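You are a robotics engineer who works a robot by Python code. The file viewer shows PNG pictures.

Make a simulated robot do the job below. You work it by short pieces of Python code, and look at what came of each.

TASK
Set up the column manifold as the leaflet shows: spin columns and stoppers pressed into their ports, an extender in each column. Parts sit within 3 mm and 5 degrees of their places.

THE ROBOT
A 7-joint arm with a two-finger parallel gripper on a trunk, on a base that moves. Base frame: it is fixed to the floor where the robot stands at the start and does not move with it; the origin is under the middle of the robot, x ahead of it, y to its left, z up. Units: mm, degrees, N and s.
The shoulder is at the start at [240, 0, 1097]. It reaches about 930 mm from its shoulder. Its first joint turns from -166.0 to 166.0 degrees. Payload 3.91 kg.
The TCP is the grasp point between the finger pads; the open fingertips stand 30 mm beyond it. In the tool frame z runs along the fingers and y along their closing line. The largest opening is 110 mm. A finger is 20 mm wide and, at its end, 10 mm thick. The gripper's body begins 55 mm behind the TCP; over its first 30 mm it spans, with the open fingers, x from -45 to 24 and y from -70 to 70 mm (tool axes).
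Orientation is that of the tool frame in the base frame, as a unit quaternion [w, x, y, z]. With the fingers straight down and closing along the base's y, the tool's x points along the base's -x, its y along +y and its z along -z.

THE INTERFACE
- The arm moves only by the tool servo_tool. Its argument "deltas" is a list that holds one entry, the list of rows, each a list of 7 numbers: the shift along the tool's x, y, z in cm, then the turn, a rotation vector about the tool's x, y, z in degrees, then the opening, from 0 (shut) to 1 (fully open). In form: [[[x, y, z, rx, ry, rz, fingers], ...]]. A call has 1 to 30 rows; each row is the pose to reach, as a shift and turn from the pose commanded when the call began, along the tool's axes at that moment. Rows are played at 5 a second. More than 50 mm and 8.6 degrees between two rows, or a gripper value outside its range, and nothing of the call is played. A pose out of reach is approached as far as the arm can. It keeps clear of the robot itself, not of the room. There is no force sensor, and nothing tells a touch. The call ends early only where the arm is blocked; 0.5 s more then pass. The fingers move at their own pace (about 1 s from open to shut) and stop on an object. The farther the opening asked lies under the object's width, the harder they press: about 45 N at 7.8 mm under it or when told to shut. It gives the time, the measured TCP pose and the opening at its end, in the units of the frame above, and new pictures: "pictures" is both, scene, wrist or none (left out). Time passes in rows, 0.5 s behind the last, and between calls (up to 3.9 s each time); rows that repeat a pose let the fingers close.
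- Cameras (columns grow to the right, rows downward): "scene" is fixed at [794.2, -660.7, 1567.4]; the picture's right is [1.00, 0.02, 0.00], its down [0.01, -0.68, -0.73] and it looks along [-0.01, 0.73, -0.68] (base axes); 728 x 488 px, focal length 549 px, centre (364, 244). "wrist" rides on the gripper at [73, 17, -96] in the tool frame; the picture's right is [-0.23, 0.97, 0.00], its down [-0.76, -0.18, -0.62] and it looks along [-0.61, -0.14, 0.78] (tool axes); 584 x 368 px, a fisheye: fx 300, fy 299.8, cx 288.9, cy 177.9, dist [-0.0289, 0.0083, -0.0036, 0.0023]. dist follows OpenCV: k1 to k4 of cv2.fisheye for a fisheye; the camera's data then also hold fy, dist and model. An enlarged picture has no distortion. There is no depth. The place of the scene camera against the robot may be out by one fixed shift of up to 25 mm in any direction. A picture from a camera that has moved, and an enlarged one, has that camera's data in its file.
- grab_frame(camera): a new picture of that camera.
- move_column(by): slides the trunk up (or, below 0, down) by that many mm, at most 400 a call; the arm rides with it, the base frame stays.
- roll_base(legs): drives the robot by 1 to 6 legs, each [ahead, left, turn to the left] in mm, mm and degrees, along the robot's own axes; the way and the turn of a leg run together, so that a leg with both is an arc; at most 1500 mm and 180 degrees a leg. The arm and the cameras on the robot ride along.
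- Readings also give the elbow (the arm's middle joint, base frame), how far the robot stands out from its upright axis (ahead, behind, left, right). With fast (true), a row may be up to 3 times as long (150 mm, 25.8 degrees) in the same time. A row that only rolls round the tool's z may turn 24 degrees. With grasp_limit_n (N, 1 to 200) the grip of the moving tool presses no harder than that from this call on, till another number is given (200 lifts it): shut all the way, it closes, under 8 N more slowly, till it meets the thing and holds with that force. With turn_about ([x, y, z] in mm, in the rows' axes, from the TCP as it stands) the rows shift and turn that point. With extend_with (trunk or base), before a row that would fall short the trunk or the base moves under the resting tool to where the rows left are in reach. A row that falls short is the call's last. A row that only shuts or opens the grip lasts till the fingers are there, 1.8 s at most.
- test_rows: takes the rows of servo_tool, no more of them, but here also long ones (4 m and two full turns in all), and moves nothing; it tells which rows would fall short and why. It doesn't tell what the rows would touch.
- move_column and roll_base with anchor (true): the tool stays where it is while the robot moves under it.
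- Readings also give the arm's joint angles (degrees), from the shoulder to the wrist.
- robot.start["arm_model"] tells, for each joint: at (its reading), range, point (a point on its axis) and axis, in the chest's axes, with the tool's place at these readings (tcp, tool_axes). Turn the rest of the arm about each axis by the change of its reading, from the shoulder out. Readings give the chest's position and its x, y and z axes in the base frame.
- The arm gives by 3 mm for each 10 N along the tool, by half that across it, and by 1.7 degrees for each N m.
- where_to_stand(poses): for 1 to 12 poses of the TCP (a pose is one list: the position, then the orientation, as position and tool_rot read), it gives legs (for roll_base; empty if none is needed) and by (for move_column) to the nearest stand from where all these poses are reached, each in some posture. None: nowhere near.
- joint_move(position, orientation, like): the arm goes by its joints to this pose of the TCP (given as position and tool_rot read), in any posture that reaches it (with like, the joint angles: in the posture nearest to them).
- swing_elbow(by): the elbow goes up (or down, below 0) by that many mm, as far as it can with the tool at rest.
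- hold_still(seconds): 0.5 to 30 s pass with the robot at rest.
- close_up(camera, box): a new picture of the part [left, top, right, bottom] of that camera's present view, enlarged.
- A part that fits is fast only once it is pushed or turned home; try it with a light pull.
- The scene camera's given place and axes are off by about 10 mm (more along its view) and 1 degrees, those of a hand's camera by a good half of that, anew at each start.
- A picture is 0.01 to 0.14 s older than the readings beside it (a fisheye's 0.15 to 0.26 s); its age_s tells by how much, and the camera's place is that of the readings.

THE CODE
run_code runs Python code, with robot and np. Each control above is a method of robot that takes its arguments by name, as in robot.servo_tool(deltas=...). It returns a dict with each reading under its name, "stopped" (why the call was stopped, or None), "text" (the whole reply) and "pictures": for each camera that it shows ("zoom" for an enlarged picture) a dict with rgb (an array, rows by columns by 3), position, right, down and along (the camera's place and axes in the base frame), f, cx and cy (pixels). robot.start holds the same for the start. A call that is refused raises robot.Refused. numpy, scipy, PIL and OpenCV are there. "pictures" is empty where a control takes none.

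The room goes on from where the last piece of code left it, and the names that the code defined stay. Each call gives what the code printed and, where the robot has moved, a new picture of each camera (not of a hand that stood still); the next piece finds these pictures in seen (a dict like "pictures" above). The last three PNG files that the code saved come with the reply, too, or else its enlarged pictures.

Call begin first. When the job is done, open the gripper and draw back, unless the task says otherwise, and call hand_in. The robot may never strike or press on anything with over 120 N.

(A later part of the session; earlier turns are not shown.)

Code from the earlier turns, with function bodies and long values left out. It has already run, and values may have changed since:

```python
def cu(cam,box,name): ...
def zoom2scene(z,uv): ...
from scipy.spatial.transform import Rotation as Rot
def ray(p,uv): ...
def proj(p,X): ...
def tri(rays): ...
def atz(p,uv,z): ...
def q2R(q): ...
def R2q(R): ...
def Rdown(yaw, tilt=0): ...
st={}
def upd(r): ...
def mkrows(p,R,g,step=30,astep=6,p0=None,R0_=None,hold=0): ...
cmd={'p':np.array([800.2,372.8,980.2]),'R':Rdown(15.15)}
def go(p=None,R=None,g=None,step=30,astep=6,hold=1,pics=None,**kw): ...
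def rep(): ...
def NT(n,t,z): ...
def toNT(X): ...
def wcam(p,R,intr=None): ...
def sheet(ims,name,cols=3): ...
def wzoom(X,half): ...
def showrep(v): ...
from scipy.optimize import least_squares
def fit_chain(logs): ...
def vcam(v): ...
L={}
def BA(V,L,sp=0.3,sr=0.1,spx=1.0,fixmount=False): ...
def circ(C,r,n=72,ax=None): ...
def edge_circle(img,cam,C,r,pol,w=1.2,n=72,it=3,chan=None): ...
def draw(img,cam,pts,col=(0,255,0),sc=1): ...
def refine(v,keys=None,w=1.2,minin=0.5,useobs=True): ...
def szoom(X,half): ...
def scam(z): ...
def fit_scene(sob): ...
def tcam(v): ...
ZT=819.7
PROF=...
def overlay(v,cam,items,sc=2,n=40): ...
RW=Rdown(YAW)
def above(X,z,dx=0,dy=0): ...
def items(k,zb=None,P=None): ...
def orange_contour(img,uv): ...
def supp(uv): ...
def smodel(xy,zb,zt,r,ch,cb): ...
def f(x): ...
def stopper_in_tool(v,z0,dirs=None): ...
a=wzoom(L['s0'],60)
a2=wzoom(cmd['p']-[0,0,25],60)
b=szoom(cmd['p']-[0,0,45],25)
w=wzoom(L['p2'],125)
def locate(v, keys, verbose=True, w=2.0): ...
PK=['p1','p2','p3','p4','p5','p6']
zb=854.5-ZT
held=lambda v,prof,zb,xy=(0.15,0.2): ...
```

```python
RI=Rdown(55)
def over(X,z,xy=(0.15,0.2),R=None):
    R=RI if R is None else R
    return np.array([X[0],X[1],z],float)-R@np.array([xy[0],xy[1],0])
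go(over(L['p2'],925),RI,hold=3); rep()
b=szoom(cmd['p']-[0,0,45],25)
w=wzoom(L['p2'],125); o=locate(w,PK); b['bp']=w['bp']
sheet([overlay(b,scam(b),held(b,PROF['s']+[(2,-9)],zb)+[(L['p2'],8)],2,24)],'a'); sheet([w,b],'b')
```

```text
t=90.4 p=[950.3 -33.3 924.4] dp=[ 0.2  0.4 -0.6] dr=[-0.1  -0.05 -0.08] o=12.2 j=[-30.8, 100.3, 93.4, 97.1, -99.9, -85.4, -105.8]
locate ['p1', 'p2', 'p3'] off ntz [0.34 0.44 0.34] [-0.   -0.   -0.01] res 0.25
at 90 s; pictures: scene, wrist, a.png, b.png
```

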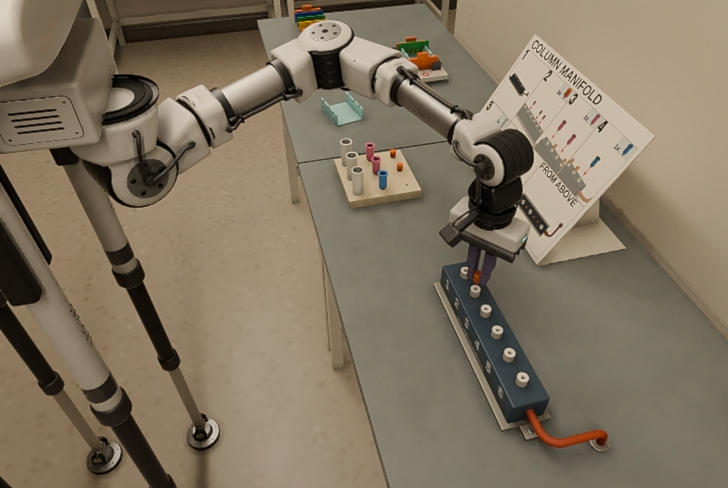

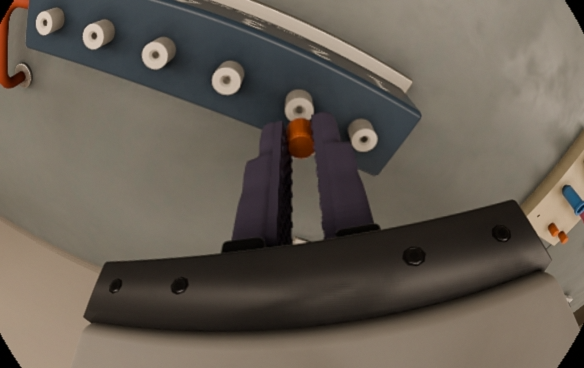

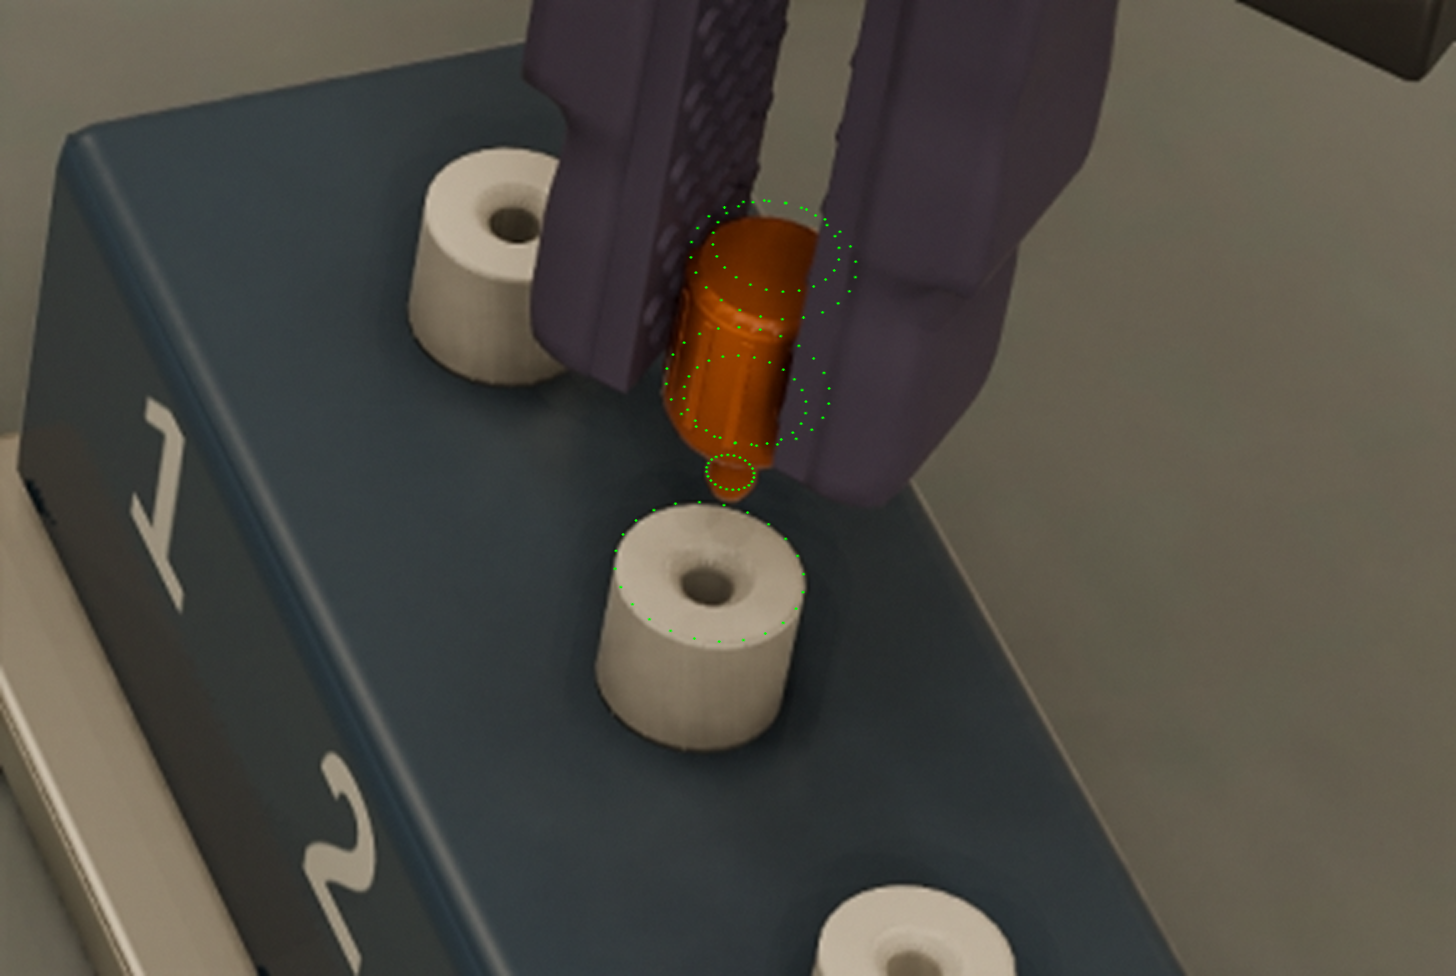

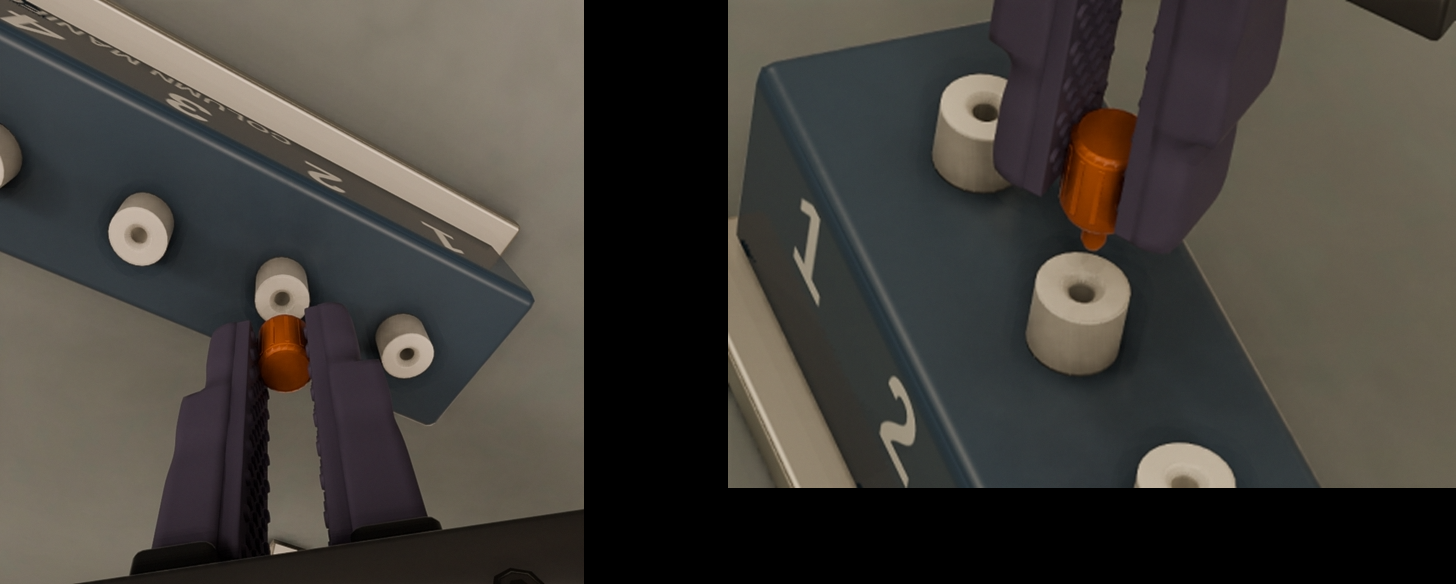

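```python
def locate(v,keys,verbose=True,w=2.0):
    v.pop('bp',None); v.pop('bR',None); v['obs']={}; refine(v,keys,useobs=False,w=w,minin=0.3); refine(v,w=0.8,minin=0.45)
    ks=list(v['obs']); m=v['p']-v['cp']
    if not ks: print('no landmarks'); v['bp']=v['p'].copy(); v['bR']=v['cR'].copy(); return m
    def f(x):
        c=wcam(v['cp']+x[:3],Rot.from_rotvec(x[3:],degrees=True).as_matrix()@v['cR'],v)
        return np.concatenate([((proj(c,np.array([L[k] for k in ks]))-np.array([v['obs'][k] for k in ks]))/0.6).ravel(),(x[:3]-m)/[0.9,0.9,0.45],x[3:]/0.12])
    s=least_squares(f,np.zeros(6),loss='soft_l1'); x=s.x
    v['bp']=v['cp']+x[:3]; v['bR']=Rot.from_rotvec(x[3:],degrees=True).as_matrix()@v['cR']
    if verbose: print('locate',ks,'off ntz',toNT(x[:3]).round(2),'read',toNT(m).round(2),x[3:].round(2),'res',np.abs(s.fun[:-6]*0.6).max().round(2))
    return x[:3]
def look(X,prof,zb,xy,keys=PK,name='a',half=25,tip=0):
    w=wzoom(X,140); o=locate(w,keys)
    b=szoom(X+[0,0,12],half); b['bp']=w['bp']
    tipw=w['bp']+w['bR']@[xy[0],xy[1],zb+tip]
    print('tip - target (n,t,z)',toNT(tipw-X).round(2))
    sheet([w['rgb'],overlay(b,scam(b),held(b,prof,zb,xy),1,16)],name)
    return tipw-X,w,b
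go(over(L['p2'],918),step=3,hold=3); rep()
e,w,b=look(L['p2'],PROF['s']+[(1,-10)],zb,(0.15,0.2),tip=10)
```

```text
t=91.7 p=[949.7 -33.  916.6] dp=[-0.4  0.7 -1.4] dr=[-0.05  0.1  -0.08] o=12.2 j=[-30.8, 99.6, 93.9, 97.3, -99.2, -84.9, -105.9]
locate ['p1', 'p3'] off ntz [ 0.19  0.35 -1.08] read [-0.18  0.81 -1.4 ] [ 0.02 -0.   -0.03] res 0.38
tip - target (n,t,z) [0.2  0.36 2.52]
at 92 s; pictures: scene, wrist, a.png
```

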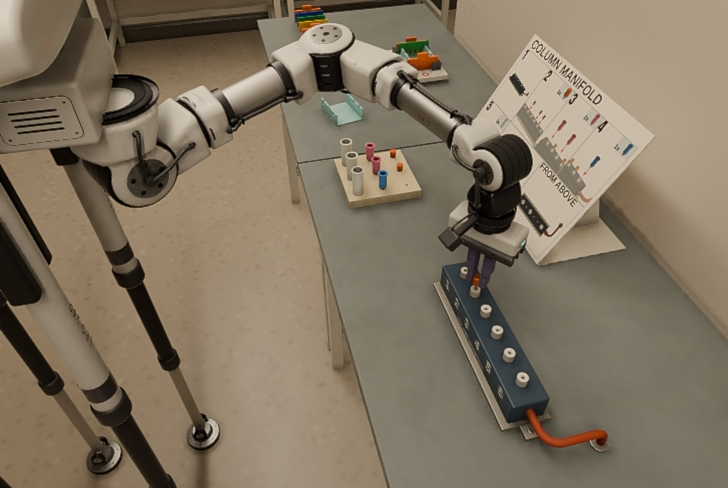

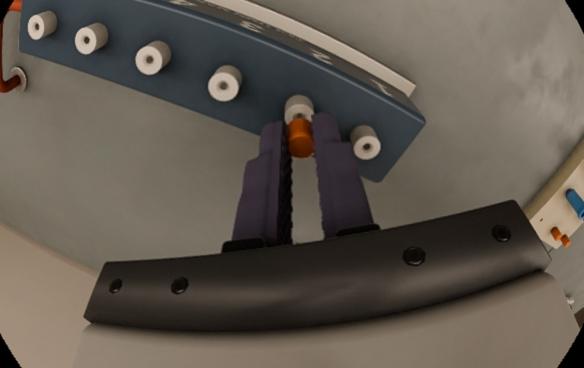

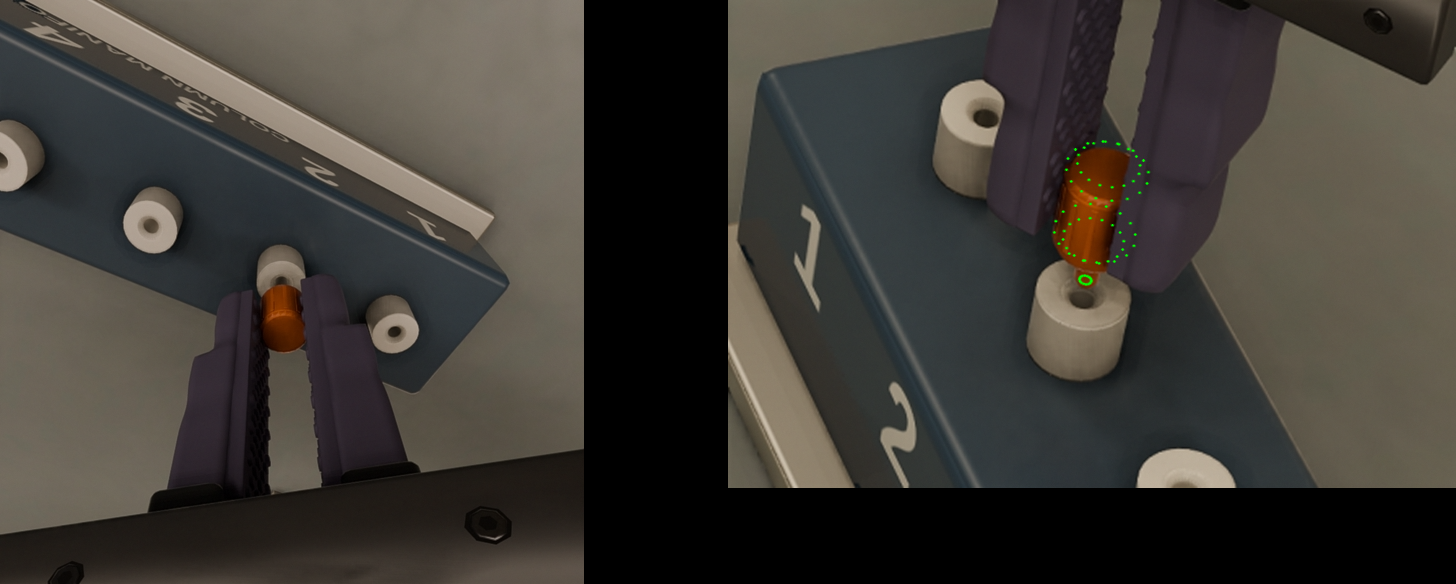

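```python
base=over(L['p2'],918)-np.array([e[0],e[1],0])*0.6
for z in (912,908,905):
    go([base[0],base[1],z],step=1.5,hold=2); rep()
e,w,b=look(L['p2'],PROF['s'],zb,(0.15,0.2),tip=0)
```

```text
t=93.2 p=[950.6 -34.4 912.5] dp=[ 0.6 -0.4  0.5] dr=[-0.1  -0.05 -0.08] o=12.2 j=[-30.7, 99.2, 94.3, 97.3, -98.7, -84.6, -106.0]
t=94.3 p=[949.3 -33.6 907.9] dp=[-0.7  0.4 -0.1] dr=[ 0.1   0.05 -0.08] o=12.2 j=[-30.5, 98.8, 94.6, 97.3, -98.2, -84.4, -106.2]
t=95.2 p=[949.8 -33.9 906.3] dp=[-0.2  0.1  1.3] dr=[ 0.1   0.05 -0.08] o=12.2 j=[-30.6, 98.7, 94.7, 97.4, -98.1, -84.3, -106.2]
locate ['p1', 'p3'] off ntz [0.2  0.26 1.21] read [-0.2   0.13  1.3 ] [ 0.01 -0.   -0.04] res 0.21
tip - target (n,t,z) [0.09 0.06 1.81]
at 95 s; pictures: scene, wrist, a.png
```

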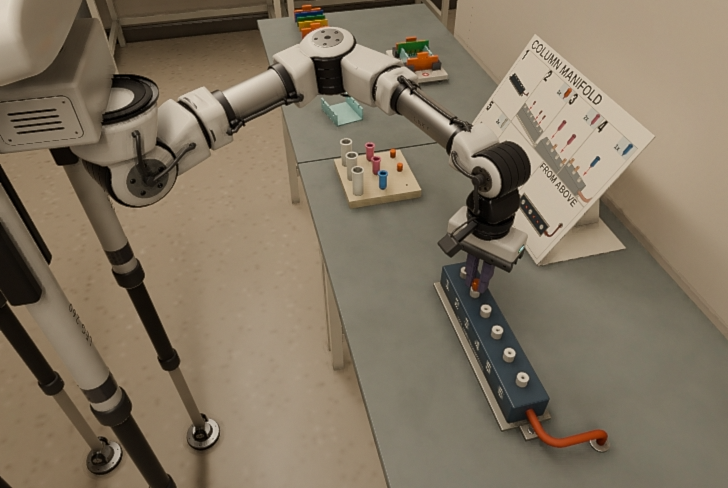

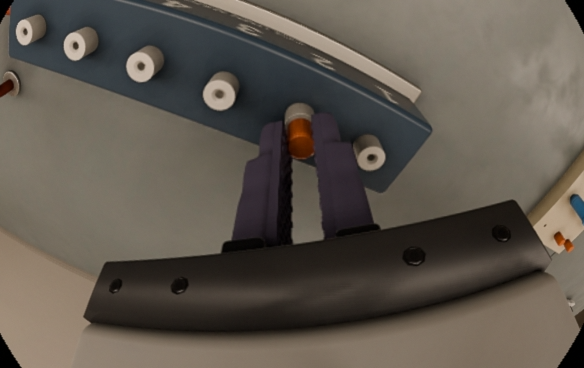

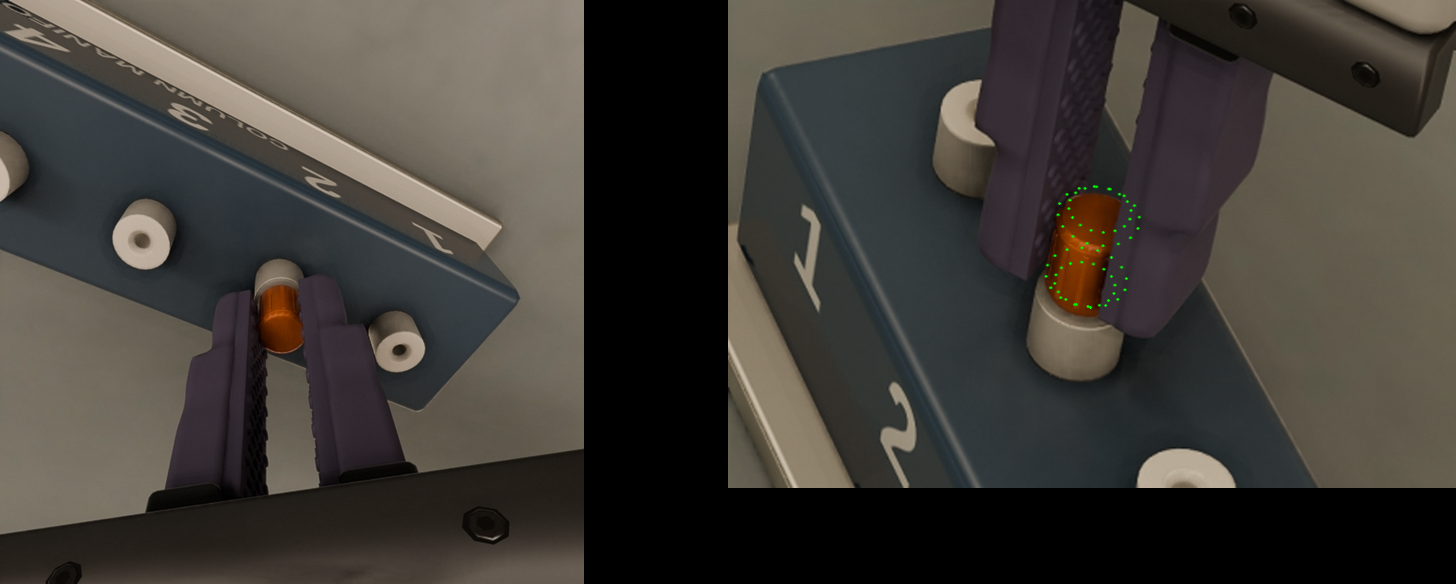

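```python
for z in (903,901,899,897):
    go([base[0],base[1],z],step=1,hold=2); rep()
e,w,b=look(L['p2'],PROF['s'],zb,(0.15,0.2),tip=0)
a2=wzoom(cmd['p']-[0,0,25],60); print(stopper_in_tool(a2,zb))
```

```text
t=96.1 p=[949.8 -34.  906.3] dp=[-0.2 -0.   3.3] dr=[ 0.15 -0.05 -0.08] o=12.2 j=[-30.5, 98.7, 94.7, 97.4, -97.9, -84.3, -106.3]
t=97.0 p=[949.7 -34.  906.3] dp=[-0.3 -0.   5.3] dr=[ 0.11 -0.2  -0.08] o=12.2 j=[-30.5, 98.6, 94.7, 97.3, -97.8, -84.3, -106.3]
t=97.9 p=[949.6 -33.9 906.3] dp=[-0.4  0.1  7.3] dr=[ 0.06 -0.36 -0.13] o=12.2 j=[-30.6, 99.1, 95.3, 97.6, -98.2, -83.4, -106.2]
t=98.8 p=[949.7 -34.  906.3] dp=[-0.3 -0.   9.3] dr=[ 0.11 -0.2  -0.13] o=12.2 j=[-30.4, 99.1, 95.4, 97.3, -98.2, -83.6, -106.2]
no landmarks
tip - target (n,t,z) [-0.44 -0.15  1.9 ]
(array([1.02049934, 0.43228433]), np.float64(1.5776269956106432))
at 99 s; pictures: scene, wrist, a.png
```

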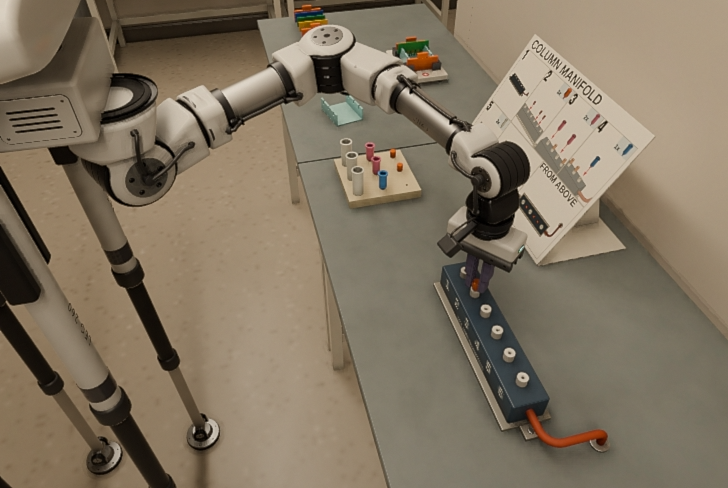

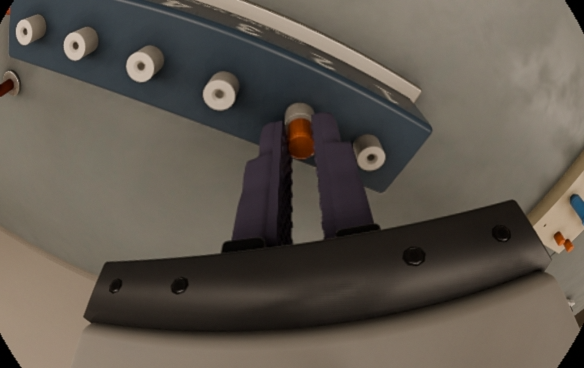

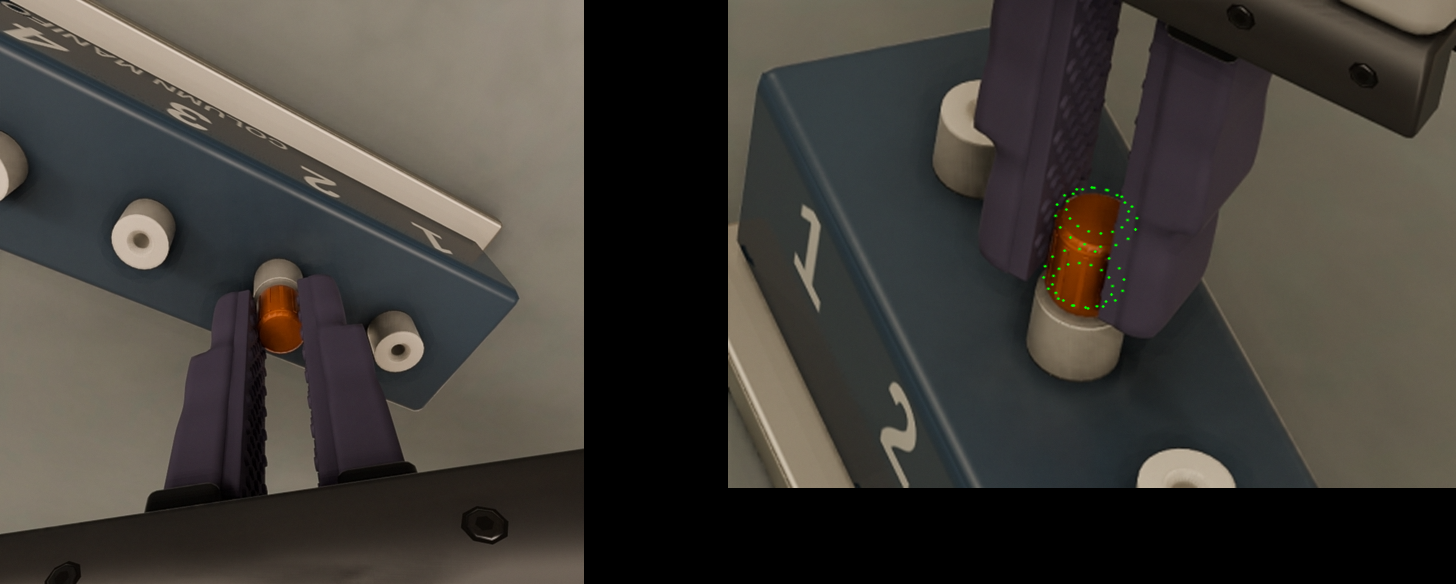

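```python
for z in (905,906.5,907.5,908.3):
    go([base[0],base[1],z],step=2,hold=2); rep()
a2=wzoom(cmd['p']-[0,0,25],60); print(stopper_in_tool(a2,zb))
b=szoom(L['p2']+[0,0,12],25)
sheet([a2,b],'a')
```

```text
t=100.1 p=[949.8 -34.  906.3] dp=[-0.2 -0.   1.3] dr=[ 0.26  0.   -0.08] o=12.2 j=[-30.5, 99.1, 95.2, 97.4, -98.4, -83.8, -106.2]
t=100.8 p=[949.8 -33.9 906.3] dp=[-0.2  0.1 -0.2] dr=[ 0.15 -0.05 -0.08] o=12.2 j=[-30.6, 99.1, 95.1, 97.4, -98.4, -83.8, -106.1]
t=101.5 p=[949.8 -34.  906.3] dp=[-0.2 -0.  -1.2] dr=[ 0.26  0.   -0.08] o=12.2 j=[-30.5, 99.1, 95.1, 97.4, -98.3, -83.9, -106.2]
t=102.2 p=[949.8 -33.9 906.3] dp=[-0.2  0.1 -2. ] dr=[ 0.15 -0.05 -0.08] o=12.2 j=[-30.6, 99.1, 95.1, 97.4, -98.4, -83.9, -106.1]
(array([1.01877369, 0.42712701]), np.float64(1.583507517221534))
at 102 s; pictures: scene, wrist, a.png
```

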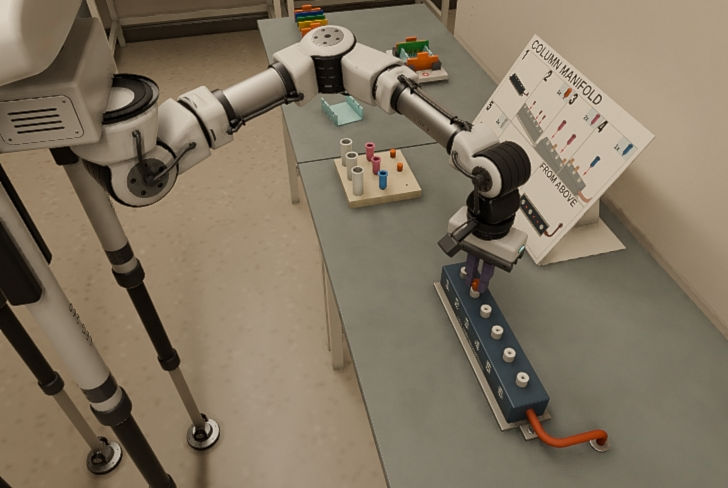

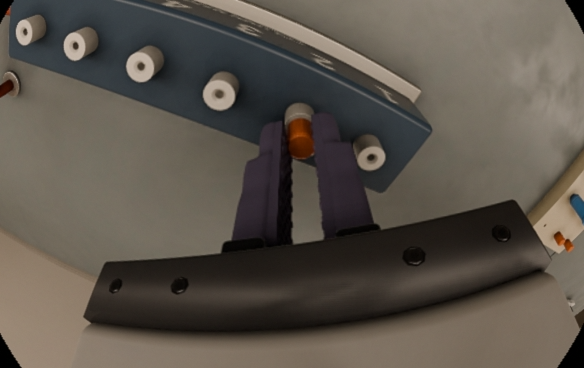

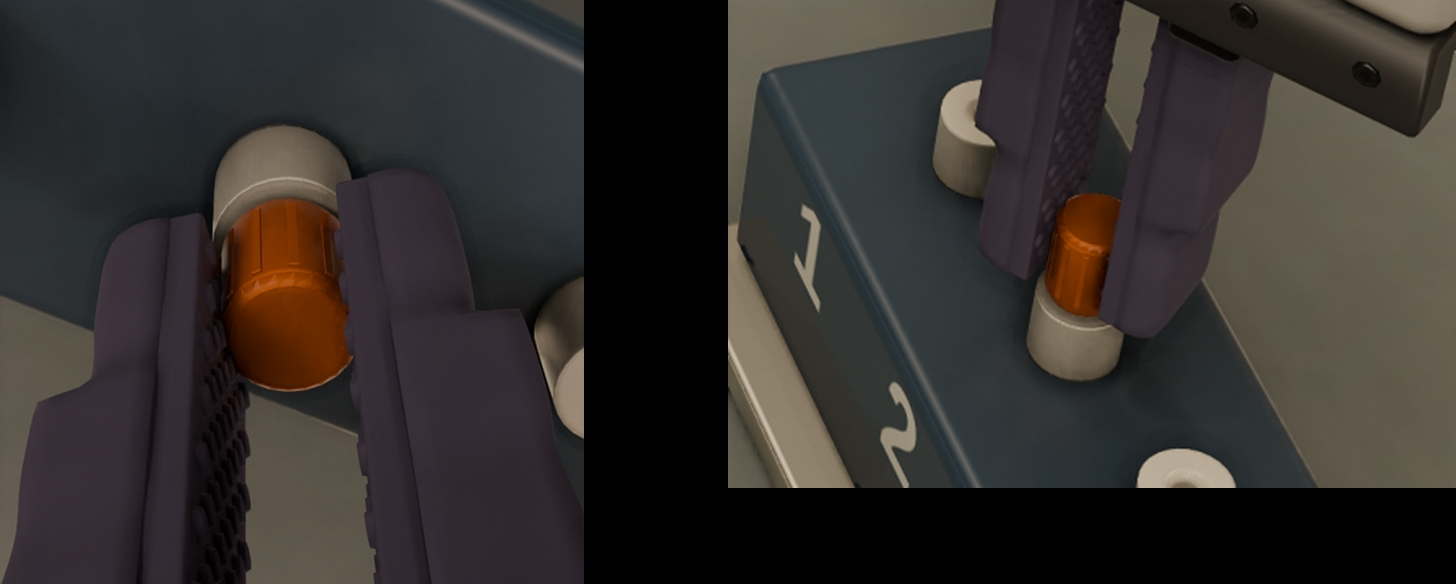

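```python
go([base[0],base[1],900],step=2,hold=1)
go([base[0],base[1],905.5],step=2,hold=1)
go(g=0.28,hold=4); rep()
go(cmd['p']+[0,0,45],step=10,hold=2); rep()
w=wzoom(L['p2'],110); locate(w,PK)
b=szoom(L['p2']+[0,0,12],25)
def fit_stopper(views,X):
    hs=[(c,supp(orange_contour(v['rgb'],proj(c,X+[0,0,9])[0]))) for v,c in views]
    def f(x):
        P=np.concatenate([circ(X+x+[0,0,hh],r,60) for r,hh in PROF['s']])
        return np.concatenate([supp(proj(c,P))-h for c,h in hs])
    s=least_squares(f,np.zeros(3),loss='soft_l1'); 
    s2=least_squares(lambda z:f(np.array([0,0,z[0]])),[0],loss='soft_l1')
    return toNT(s.x).round(2),s2.x.round(2),np.median(np.abs(s2.fun)).round(2)
print(fit_stopper([(w,vcam(w)),(b,scam(b))],L['p2']),fit_stopper([(w,vcam(w))],L['p2']),fit_stopper([(b,scam(b))],L['p2']))
sheet([w,b],'a')
```

```text
t=106.0 p=[949.9 -35.3 904.9] dp=[-0.1 -1.3 -0.6] dr=[ 0.15 -0.05 -0.13] o=31.2 j=[-30.3, 98.7, 95.0, 97.1, -98.0, -84.1, -106.2]
t=107.5 p=[949.6 -34.8 950.8] dp=[-0.4 -0.8  0.3] dr=[ 0.15 -0.05 -0.13] o=31.2 j=[-30.6, 102.0, 91.5, 96.5, -101.7, -87.3, -105.6]
locate ['p1', 'p2', 'p3'] off ntz [ 0.06 -0.62 -0.12] read [-0.63 -0.68  0.3 ] [-0.01 -0.02 -0.02] res 0.54
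(array([ 0.44,  0.43, -0.53]), array([0.17]), np.float64(1.02)) (array([-0.08,  0.04,  1.19]), array([1.07]), np.float64(0.37)) (array([-4.07, -7.44,  8.86]), array([0.02]), np.float64(0.79))
at 108 s; pictures: scene, wrist, a.png
```

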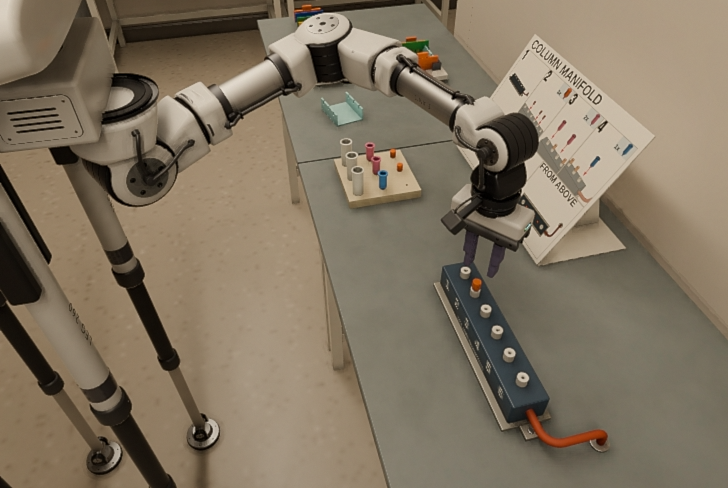

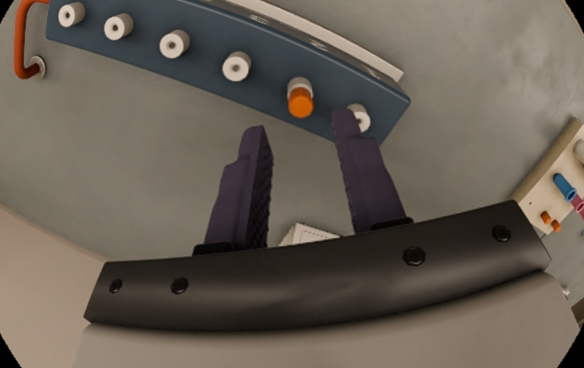

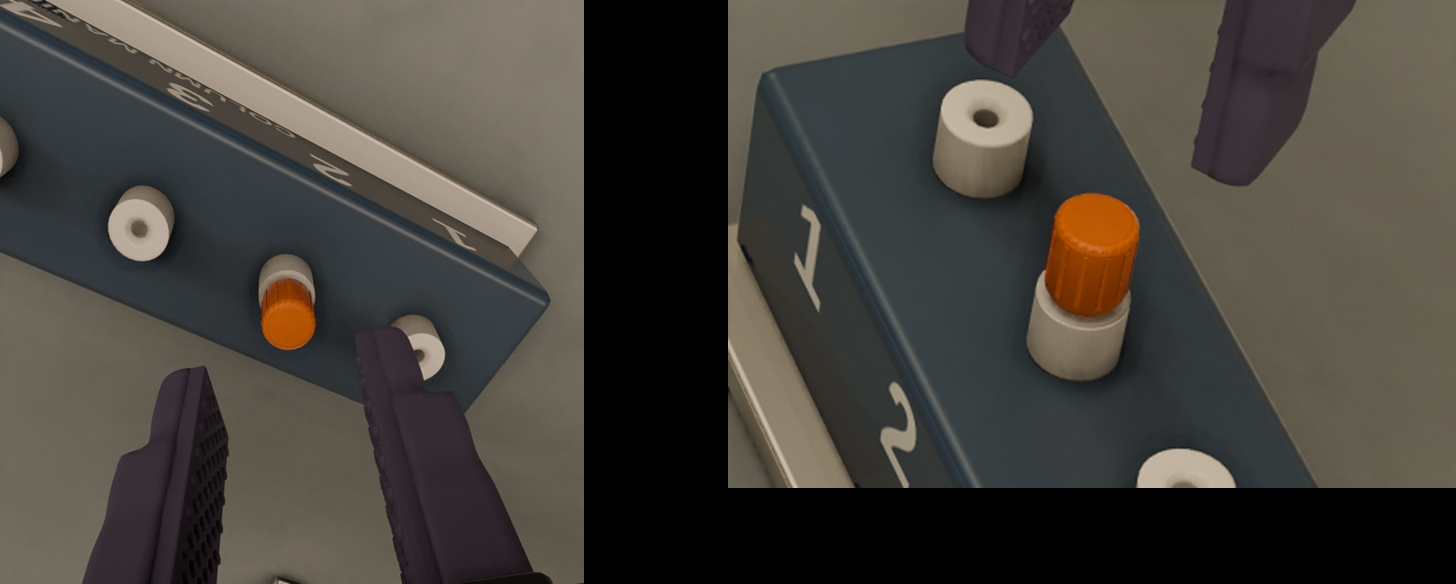

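```python
ZS=854.5
def pick_stopper(k):
    go([cmd['p'][0],cmd['p'][1],max(cmd['p'][2],960)],g=0.28,hold=0)
    go(above(L[k],960),RW,step=35,hold=0)
    go(above(L[k],885),step=25,hold=1)
    go(above(L[k],ZS),step=8,hold=3); rep()
    for i in range(5):
        a=wzoom(cmd['p']-[0,0,25],60); x,e=stopper_in_tool(a,st['p'][2]-ZT); print('in tool',x.round(2),round(e,2))
        assert np.hypot(*x)<4
        if abs(x[1]-.2)<0.45 and abs(x[0])<0.9: break
        go(cmd['p']+0.7*RW@np.array([x[0],x[1]-0.2,0]),hold=2)
    zb=st['p'][2]-ZT
    go(g=0.0,hold=5,grasp_limit_n=40); rep()
    a=wzoom(cmd['p']-[0,0,25],60); print('gripped',stopper_in_tool(a,zb))
    go(cmd['p']+[0,0,20],step=4,hold=0); go(cmd['p']+[0,0,85],step=20,hold=2); rep()
    a2=wzoom(cmd['p']-[0,0,25],60); print('lifted',stopper_in_tool(a2,zb))
    return zb,a,a2
zb,a,a2=pick_stopper('s1')
go(over(L['p4'],960),RI,step=25,hold=1)
go(over(L['p4'],925),step=12,hold=3); rep()
a3=wzoom(cmd['p']-[0,0,25],60); xy,e=stopper_in_tool(a3,zb); print(xy,e,zb)
e,w,b=look(L['p4'],PROF['s']+[(1,-10)],zb,xy,keys=['p1','p3','p4','p5','p6'],tip=10)
sheet([a,a2,a3],'b')
```

```text
t=113.7 p=[827.1 364.  855.1] dp=[-0.7 -0.8  0.6] dr=[ 0.13 -0.1   0.28] o=31.2 j=[-73.8, 90.3, 94.6, 92.7, -90.0, -85.3, -20.8]
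in tool [0.11 1.49] 2.08
in tool [0.1  0.42] 2.23
t=116.6 p=[827.7 365.3 855.1] dp=[ 0.2 -0.4  0.6] dr=[ 0.13 -0.1   0.28] o=12.5 j=[-73.8, 90.3, 94.6, 92.6, -90.0, -85.3, -20.6]
gripped (array([ 0.26619424, -0.05539958]), np.float64(2.172032570009492))
t=119.6 p=[826.2 365.3 958.5] dp=[-1.3 -0.4 -1. ] dr=[0.11 0.02 0.15] o=12.5 j=[-73.9, 98.2, 86.8, 91.4, -98.2, -92.9, -19.8]
lifted (array([0.03291404, 0.11489564]), np.float64(0.8345880553636391))
t=125.6 p=[ 973.7 -117.8  923. ] dp=[-1.3  0.6 -2. ] dr=[ 0.21 -0.15 -0.23] o=12.5 j=[-17.9, 99.9, 94.5, 88.7, -99.8, -85.9, -110.2]
[0.04324852 0.0280333 ] 0.6284565970445328 35.39999999999998
locate ['p3', 'p4', 'p5', 'p6'] off ntz [-0.16  0.26 -1.92] read [-1.06  0.89 -2.  ] [ 0.02 -0.   -0.08] res 0.25
tip - target (n,t,z) [0.04 0.21 8.02]
at 126 s; pictures: scene, wrist, a.png, b.png
```

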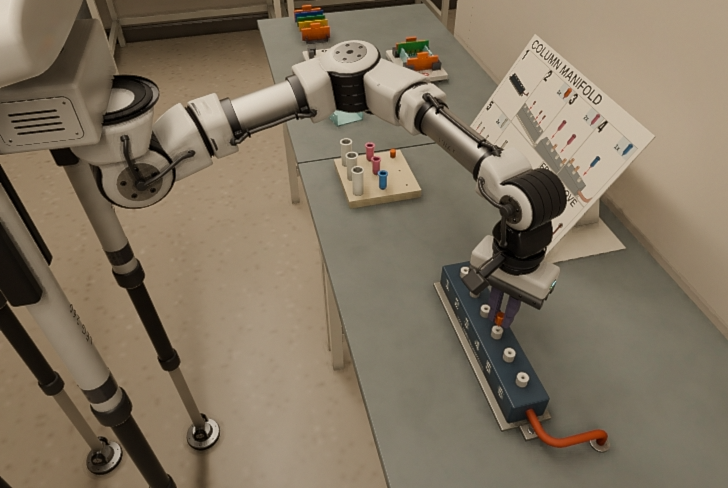

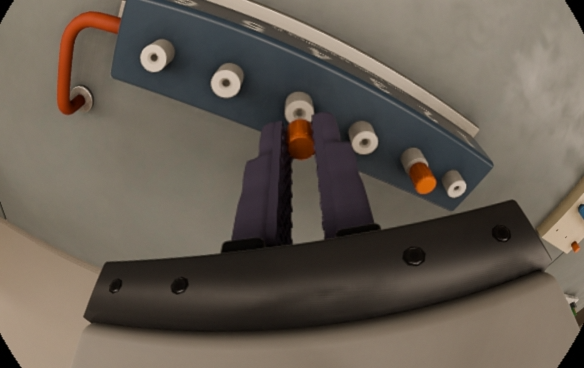

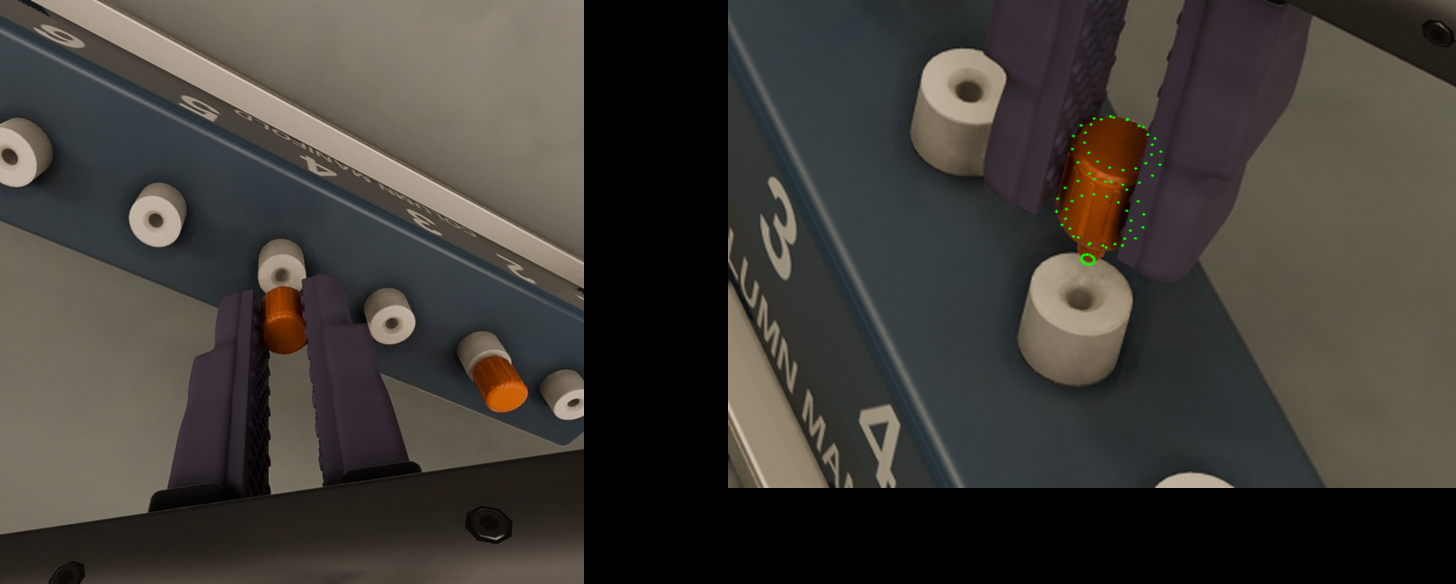

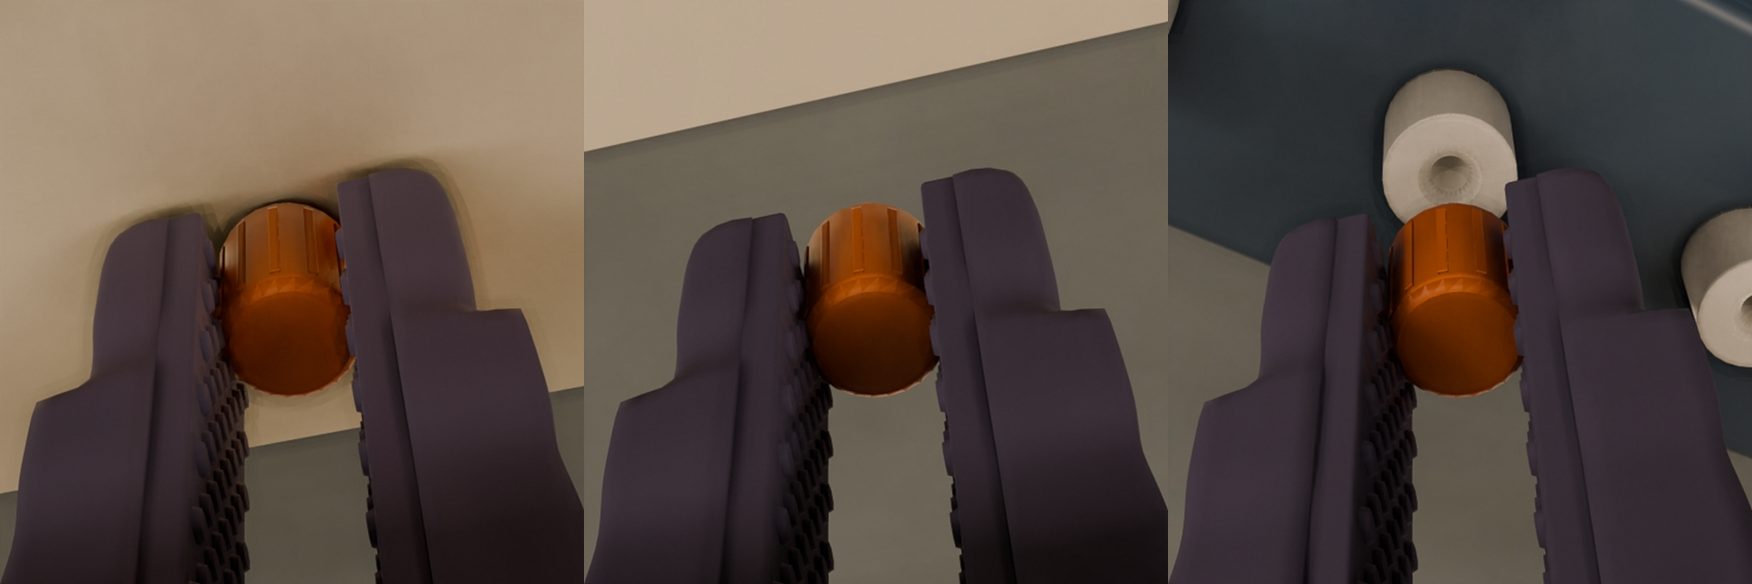

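```python
def align(X,prof,zb,xy,tip,keys,gap=3.0,tol=0.6,n=4):
    zh=X[2]+zb+tip+gap
    go([cmd['p'][0],cmd['p'][1],zh+0.5],step=3,hold=2)
    for i in range(n):
        w=wzoom(X,140); locate(w,keys)
        e=w['bp']+w['bR']@[xy[0],xy[1],zb+tip]-X; print('  tip err',toNT(e).round(2))
        if np.hypot(e[0],e[1])<tol: break
        go(cmd['p']-0.7*np.array([e[0],e[1],0]),hold=2)
    return e
def zmove(z,step=1.5,hold=2):
    go([cmd['p'][0],cmd['p'][1],z],step=step,hold=hold)
    print(f"  cmd {z:.1f} read {st['p'][2]:.1f} lag {st['p'][2]-z:.1f} dxy {toNT(st['p']-cmd['p'])[:2].round(1)} dr {Rot.from_matrix(st['R']@cmd['R'].T).as_rotvec(degrees=True).round(2)} o {st['o']}")
    return st['p'][2]-z
def press(zhome,depth=(7,4,1),lagmax=9,pull=2.0):
    for d in depth:
        lag=zmove(zhome+d)
        if d>=4 and lag>2.2: print('resists early'); zmove(cmd['p'][2]+6,step=2); return False
    for i in range(10):
        lag=zmove(cmd['p'][2]-min(2.5,max(1.0,lagmax-lag)),step=1.25)
        if lag>lagmax-0.7: break
    z0=st['p'][2]; print('stop at',z0,'expected',round(zhome,1))
    zmove(z0-0.5,step=3,hold=1); lag=zmove(z0+pull,step=1.25)
    print('pull: moved',round(st['p'][2]-z0,2))
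    zmove(z0-6,step=2,hold=1); zmove(st['p'][2]-0.5,step=3,hold=1)
    return True
KS=['p1','p3','p4','p5','p6']
align(L['p4'],PROF['s'],zb,xy,10,KS)
ok=press(L['p4'][2]+zb+0.6)
b=szoom(L['p4']+[0,0,12],25); a2=wzoom(cmd['p']-[0,0,25],60); print(stopper_in_tool(a2,zb)); sheet([a2,b],'a')
```

```text
locate ['p3', 'p4', 'p5', 'p6'] off ntz [ 0.07  0.37 -0.77] read [-0.05  0.41 -0.46] [ 0.05  0.01 -0.1 ] res 0.44
  tip err [0.27 0.35 2.73]
  cmd 912.7 read 911.7 lag -1.0 dxy [-0.7 -2.3] dr [ 0.21 -0.15 -0.23] o 12.5
  cmd 909.7 read 910.8 lag 1.1 dxy [0.2 0.2] dr [ 0.21 -0.15 -0.23] o 12.5
  cmd 906.7 read 906.4 lag -0.3 dxy [-0.8 -0.1] dr [ 0.21 -0.15 -0.23] o 12.5
  cmd 904.2 read 905.0 lag 0.8 dxy [-0.9 -0.2] dr [ 0.11 -0.2  -0.23] o 12.5
  cmd 901.7 read 905.0 lag 3.3 dxy [-0.9 -0.2] dr [ 0.11 -0.2  -0.23] o 12.5
  cmd 899.2 read 905.0 lag 5.8 dxy [-0.9 -0.2] dr [ 0.11 -0.2  -0.23] o 12.5
  cmd 896.7 read 905.0 lag 8.3 dxy [-1.  -0.3] dr [ 0.16 -0.3  -0.13] o 12.5
stop at 905.0 expected 905.7
  cmd 904.5 read 905.0 lag 0.5 dxy [-0.8 -0.2] dr [ 0.21 -0.15 -0.23] o 12.5
  cmd 907.0 read 908.7 lag 1.7 dxy [0.1 0.9] dr [ 0.21 -0.15 -0.23] o 12.5
pull: moved 3.7
  cmd 899.0 read 904.1 lag 5.1 dxy [-0.6 -0.4] dr [ 0.21 -0.41 -0.13] o 12.5
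  cmd 903.6 read 904.2 lag 0.6 dxy [-0.9 -0.3] dr [ 0.16 -0.31 -0.08] o 12.5
(array([0.020275 , 0.0820254]), np.float64(0.7648607260968987))
at 137 s; pictures: scene, wrist, a.png
```

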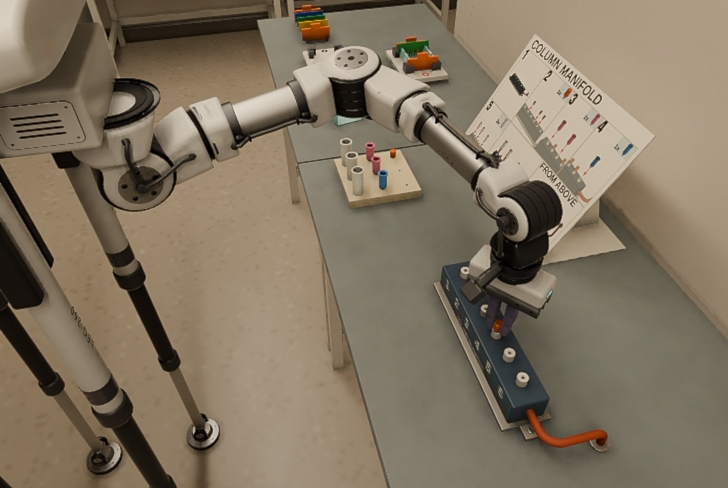

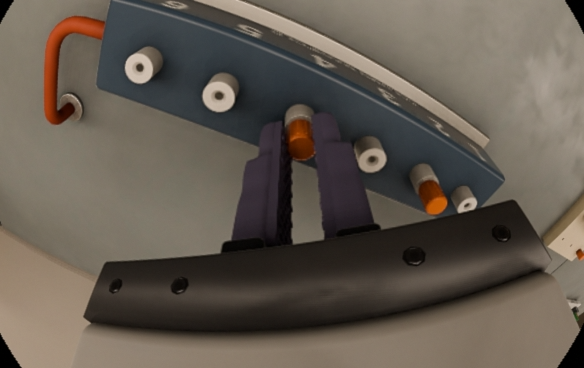

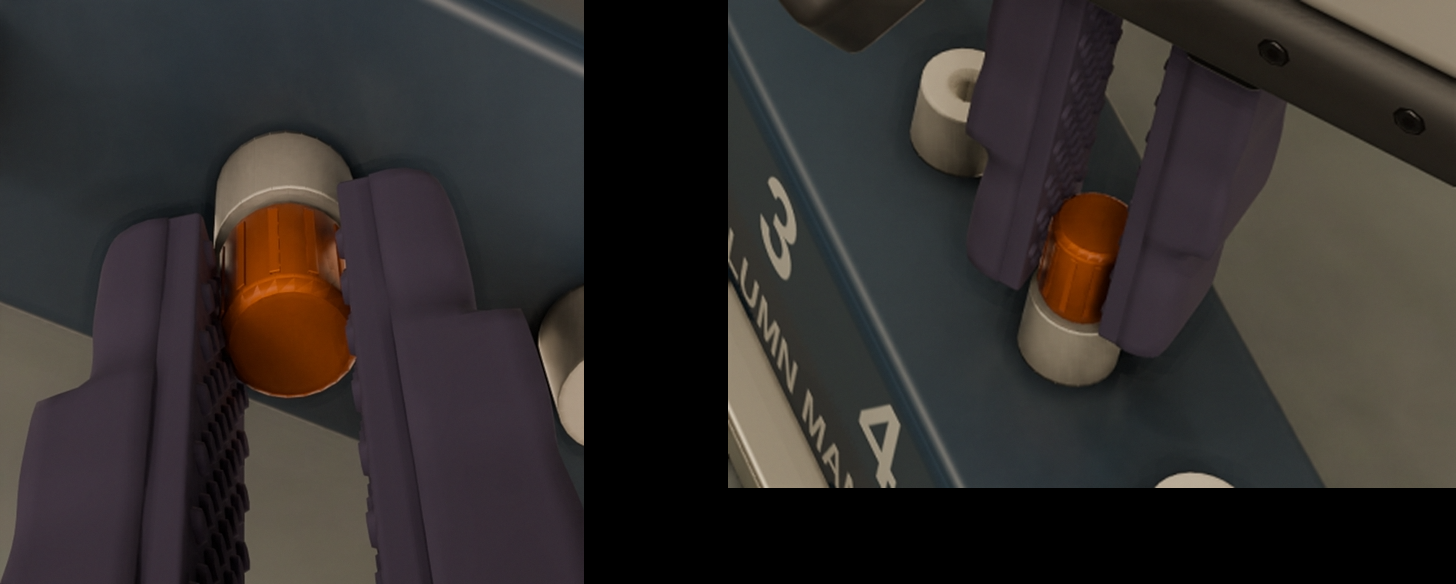

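```python
def vis_z(keys=('p3','p5')):
    w=wzoom(L['p4'],100); w['bp']=w['p'].copy(); w['obs']={}; refine(w,list(keys),useobs=False,w=2.0,minin=0.3); refine(w,w=0.8,minin=0.4)
    return {k:u.round(2) for k,u in w['obs'].items()}
print(vis_z())
for z in (900,897,895,893,891): zmove(z,step=1.5)
print(vis_z())
for z in (903,904,904.6,905.2,905.8):
    zmove(z,step=2); print(vis_z())
```

```text
{'p3': array([471.53, 393.39]), 'p5': array([ 66.19, 222.83])}
  cmd 900.0 read 904.1 lag 4.1 dxy [-0.9 -0.3] dr [ 0.26 -0.25 -0.23] o 12.5
  cmd 897.0 read 904.1 lag 7.1 dxy [-0.9 -0.3] dr [ 0.06 -0.36 -0.23] o 12.5
  cmd 895.0 read 904.0 lag 9.0 dxy [-0.9 -0.4] dr [-0.04 -0.41 -0.08] o 12.5
  cmd 893.0 read 904.0 lag 11.0 dxy [-0.9 -0.4] dr [ 0.11 -0.46 -0.13] o 12.5
  cmd 891.0 read 904.0 lag 13.0 dxy [-0.9 -0.5] dr [ 0.11 -0.46  0.03] o 12.5
{'p3': array([473.52, 354.01]), 'p5': array([ 60.88, 180.53])}
  cmd 903.0 read 904.2 lag 1.2 dxy [-0.7 -0.4] dr [ 0.16 -0.3  -0.23] o 12.5
{'p3': array([470.94, 391.91]), 'p5': array([ 65.81, 222.1 ])}
  cmd 904.0 read 904.2 lag 0.2 dxy [-0.7 -0.4] dr [ 0.21 -0.15 -0.23] o 12.5
{'p3': array([470.2 , 394.05]), 'p5': array([ 65.25, 224.32])}
  cmd 904.6 read 904.3 lag -0.3 dxy [-0.6 -0.4] dr [ 0.21 -0.15 -0.23] o 12.5
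{'p3': array([470.21, 395.75]), 'p5': array([ 65.84, 226.1 ])}
  cmd 905.2 read 905.3 lag 0.1 dxy [-0.3  0.5] dr [ 0.21 -0.15 -0.23] o 12.5
{'p3': array([469.21, 394.33]), 'p5': array([ 67.58, 225.56])}
  cmd 905.8 read 905.3 lag -0.5 dxy [-0.3  0.5] dr [ 0.21 -0.15 -0.23] o 12.5
{'p3': array([469.32, 396.17]), 'p5': array([ 67.73, 227.27])}
at 146 s; pictures: scene, wrist, 206_zoom.png, 208_zoom.png, 210_zoom.png
```

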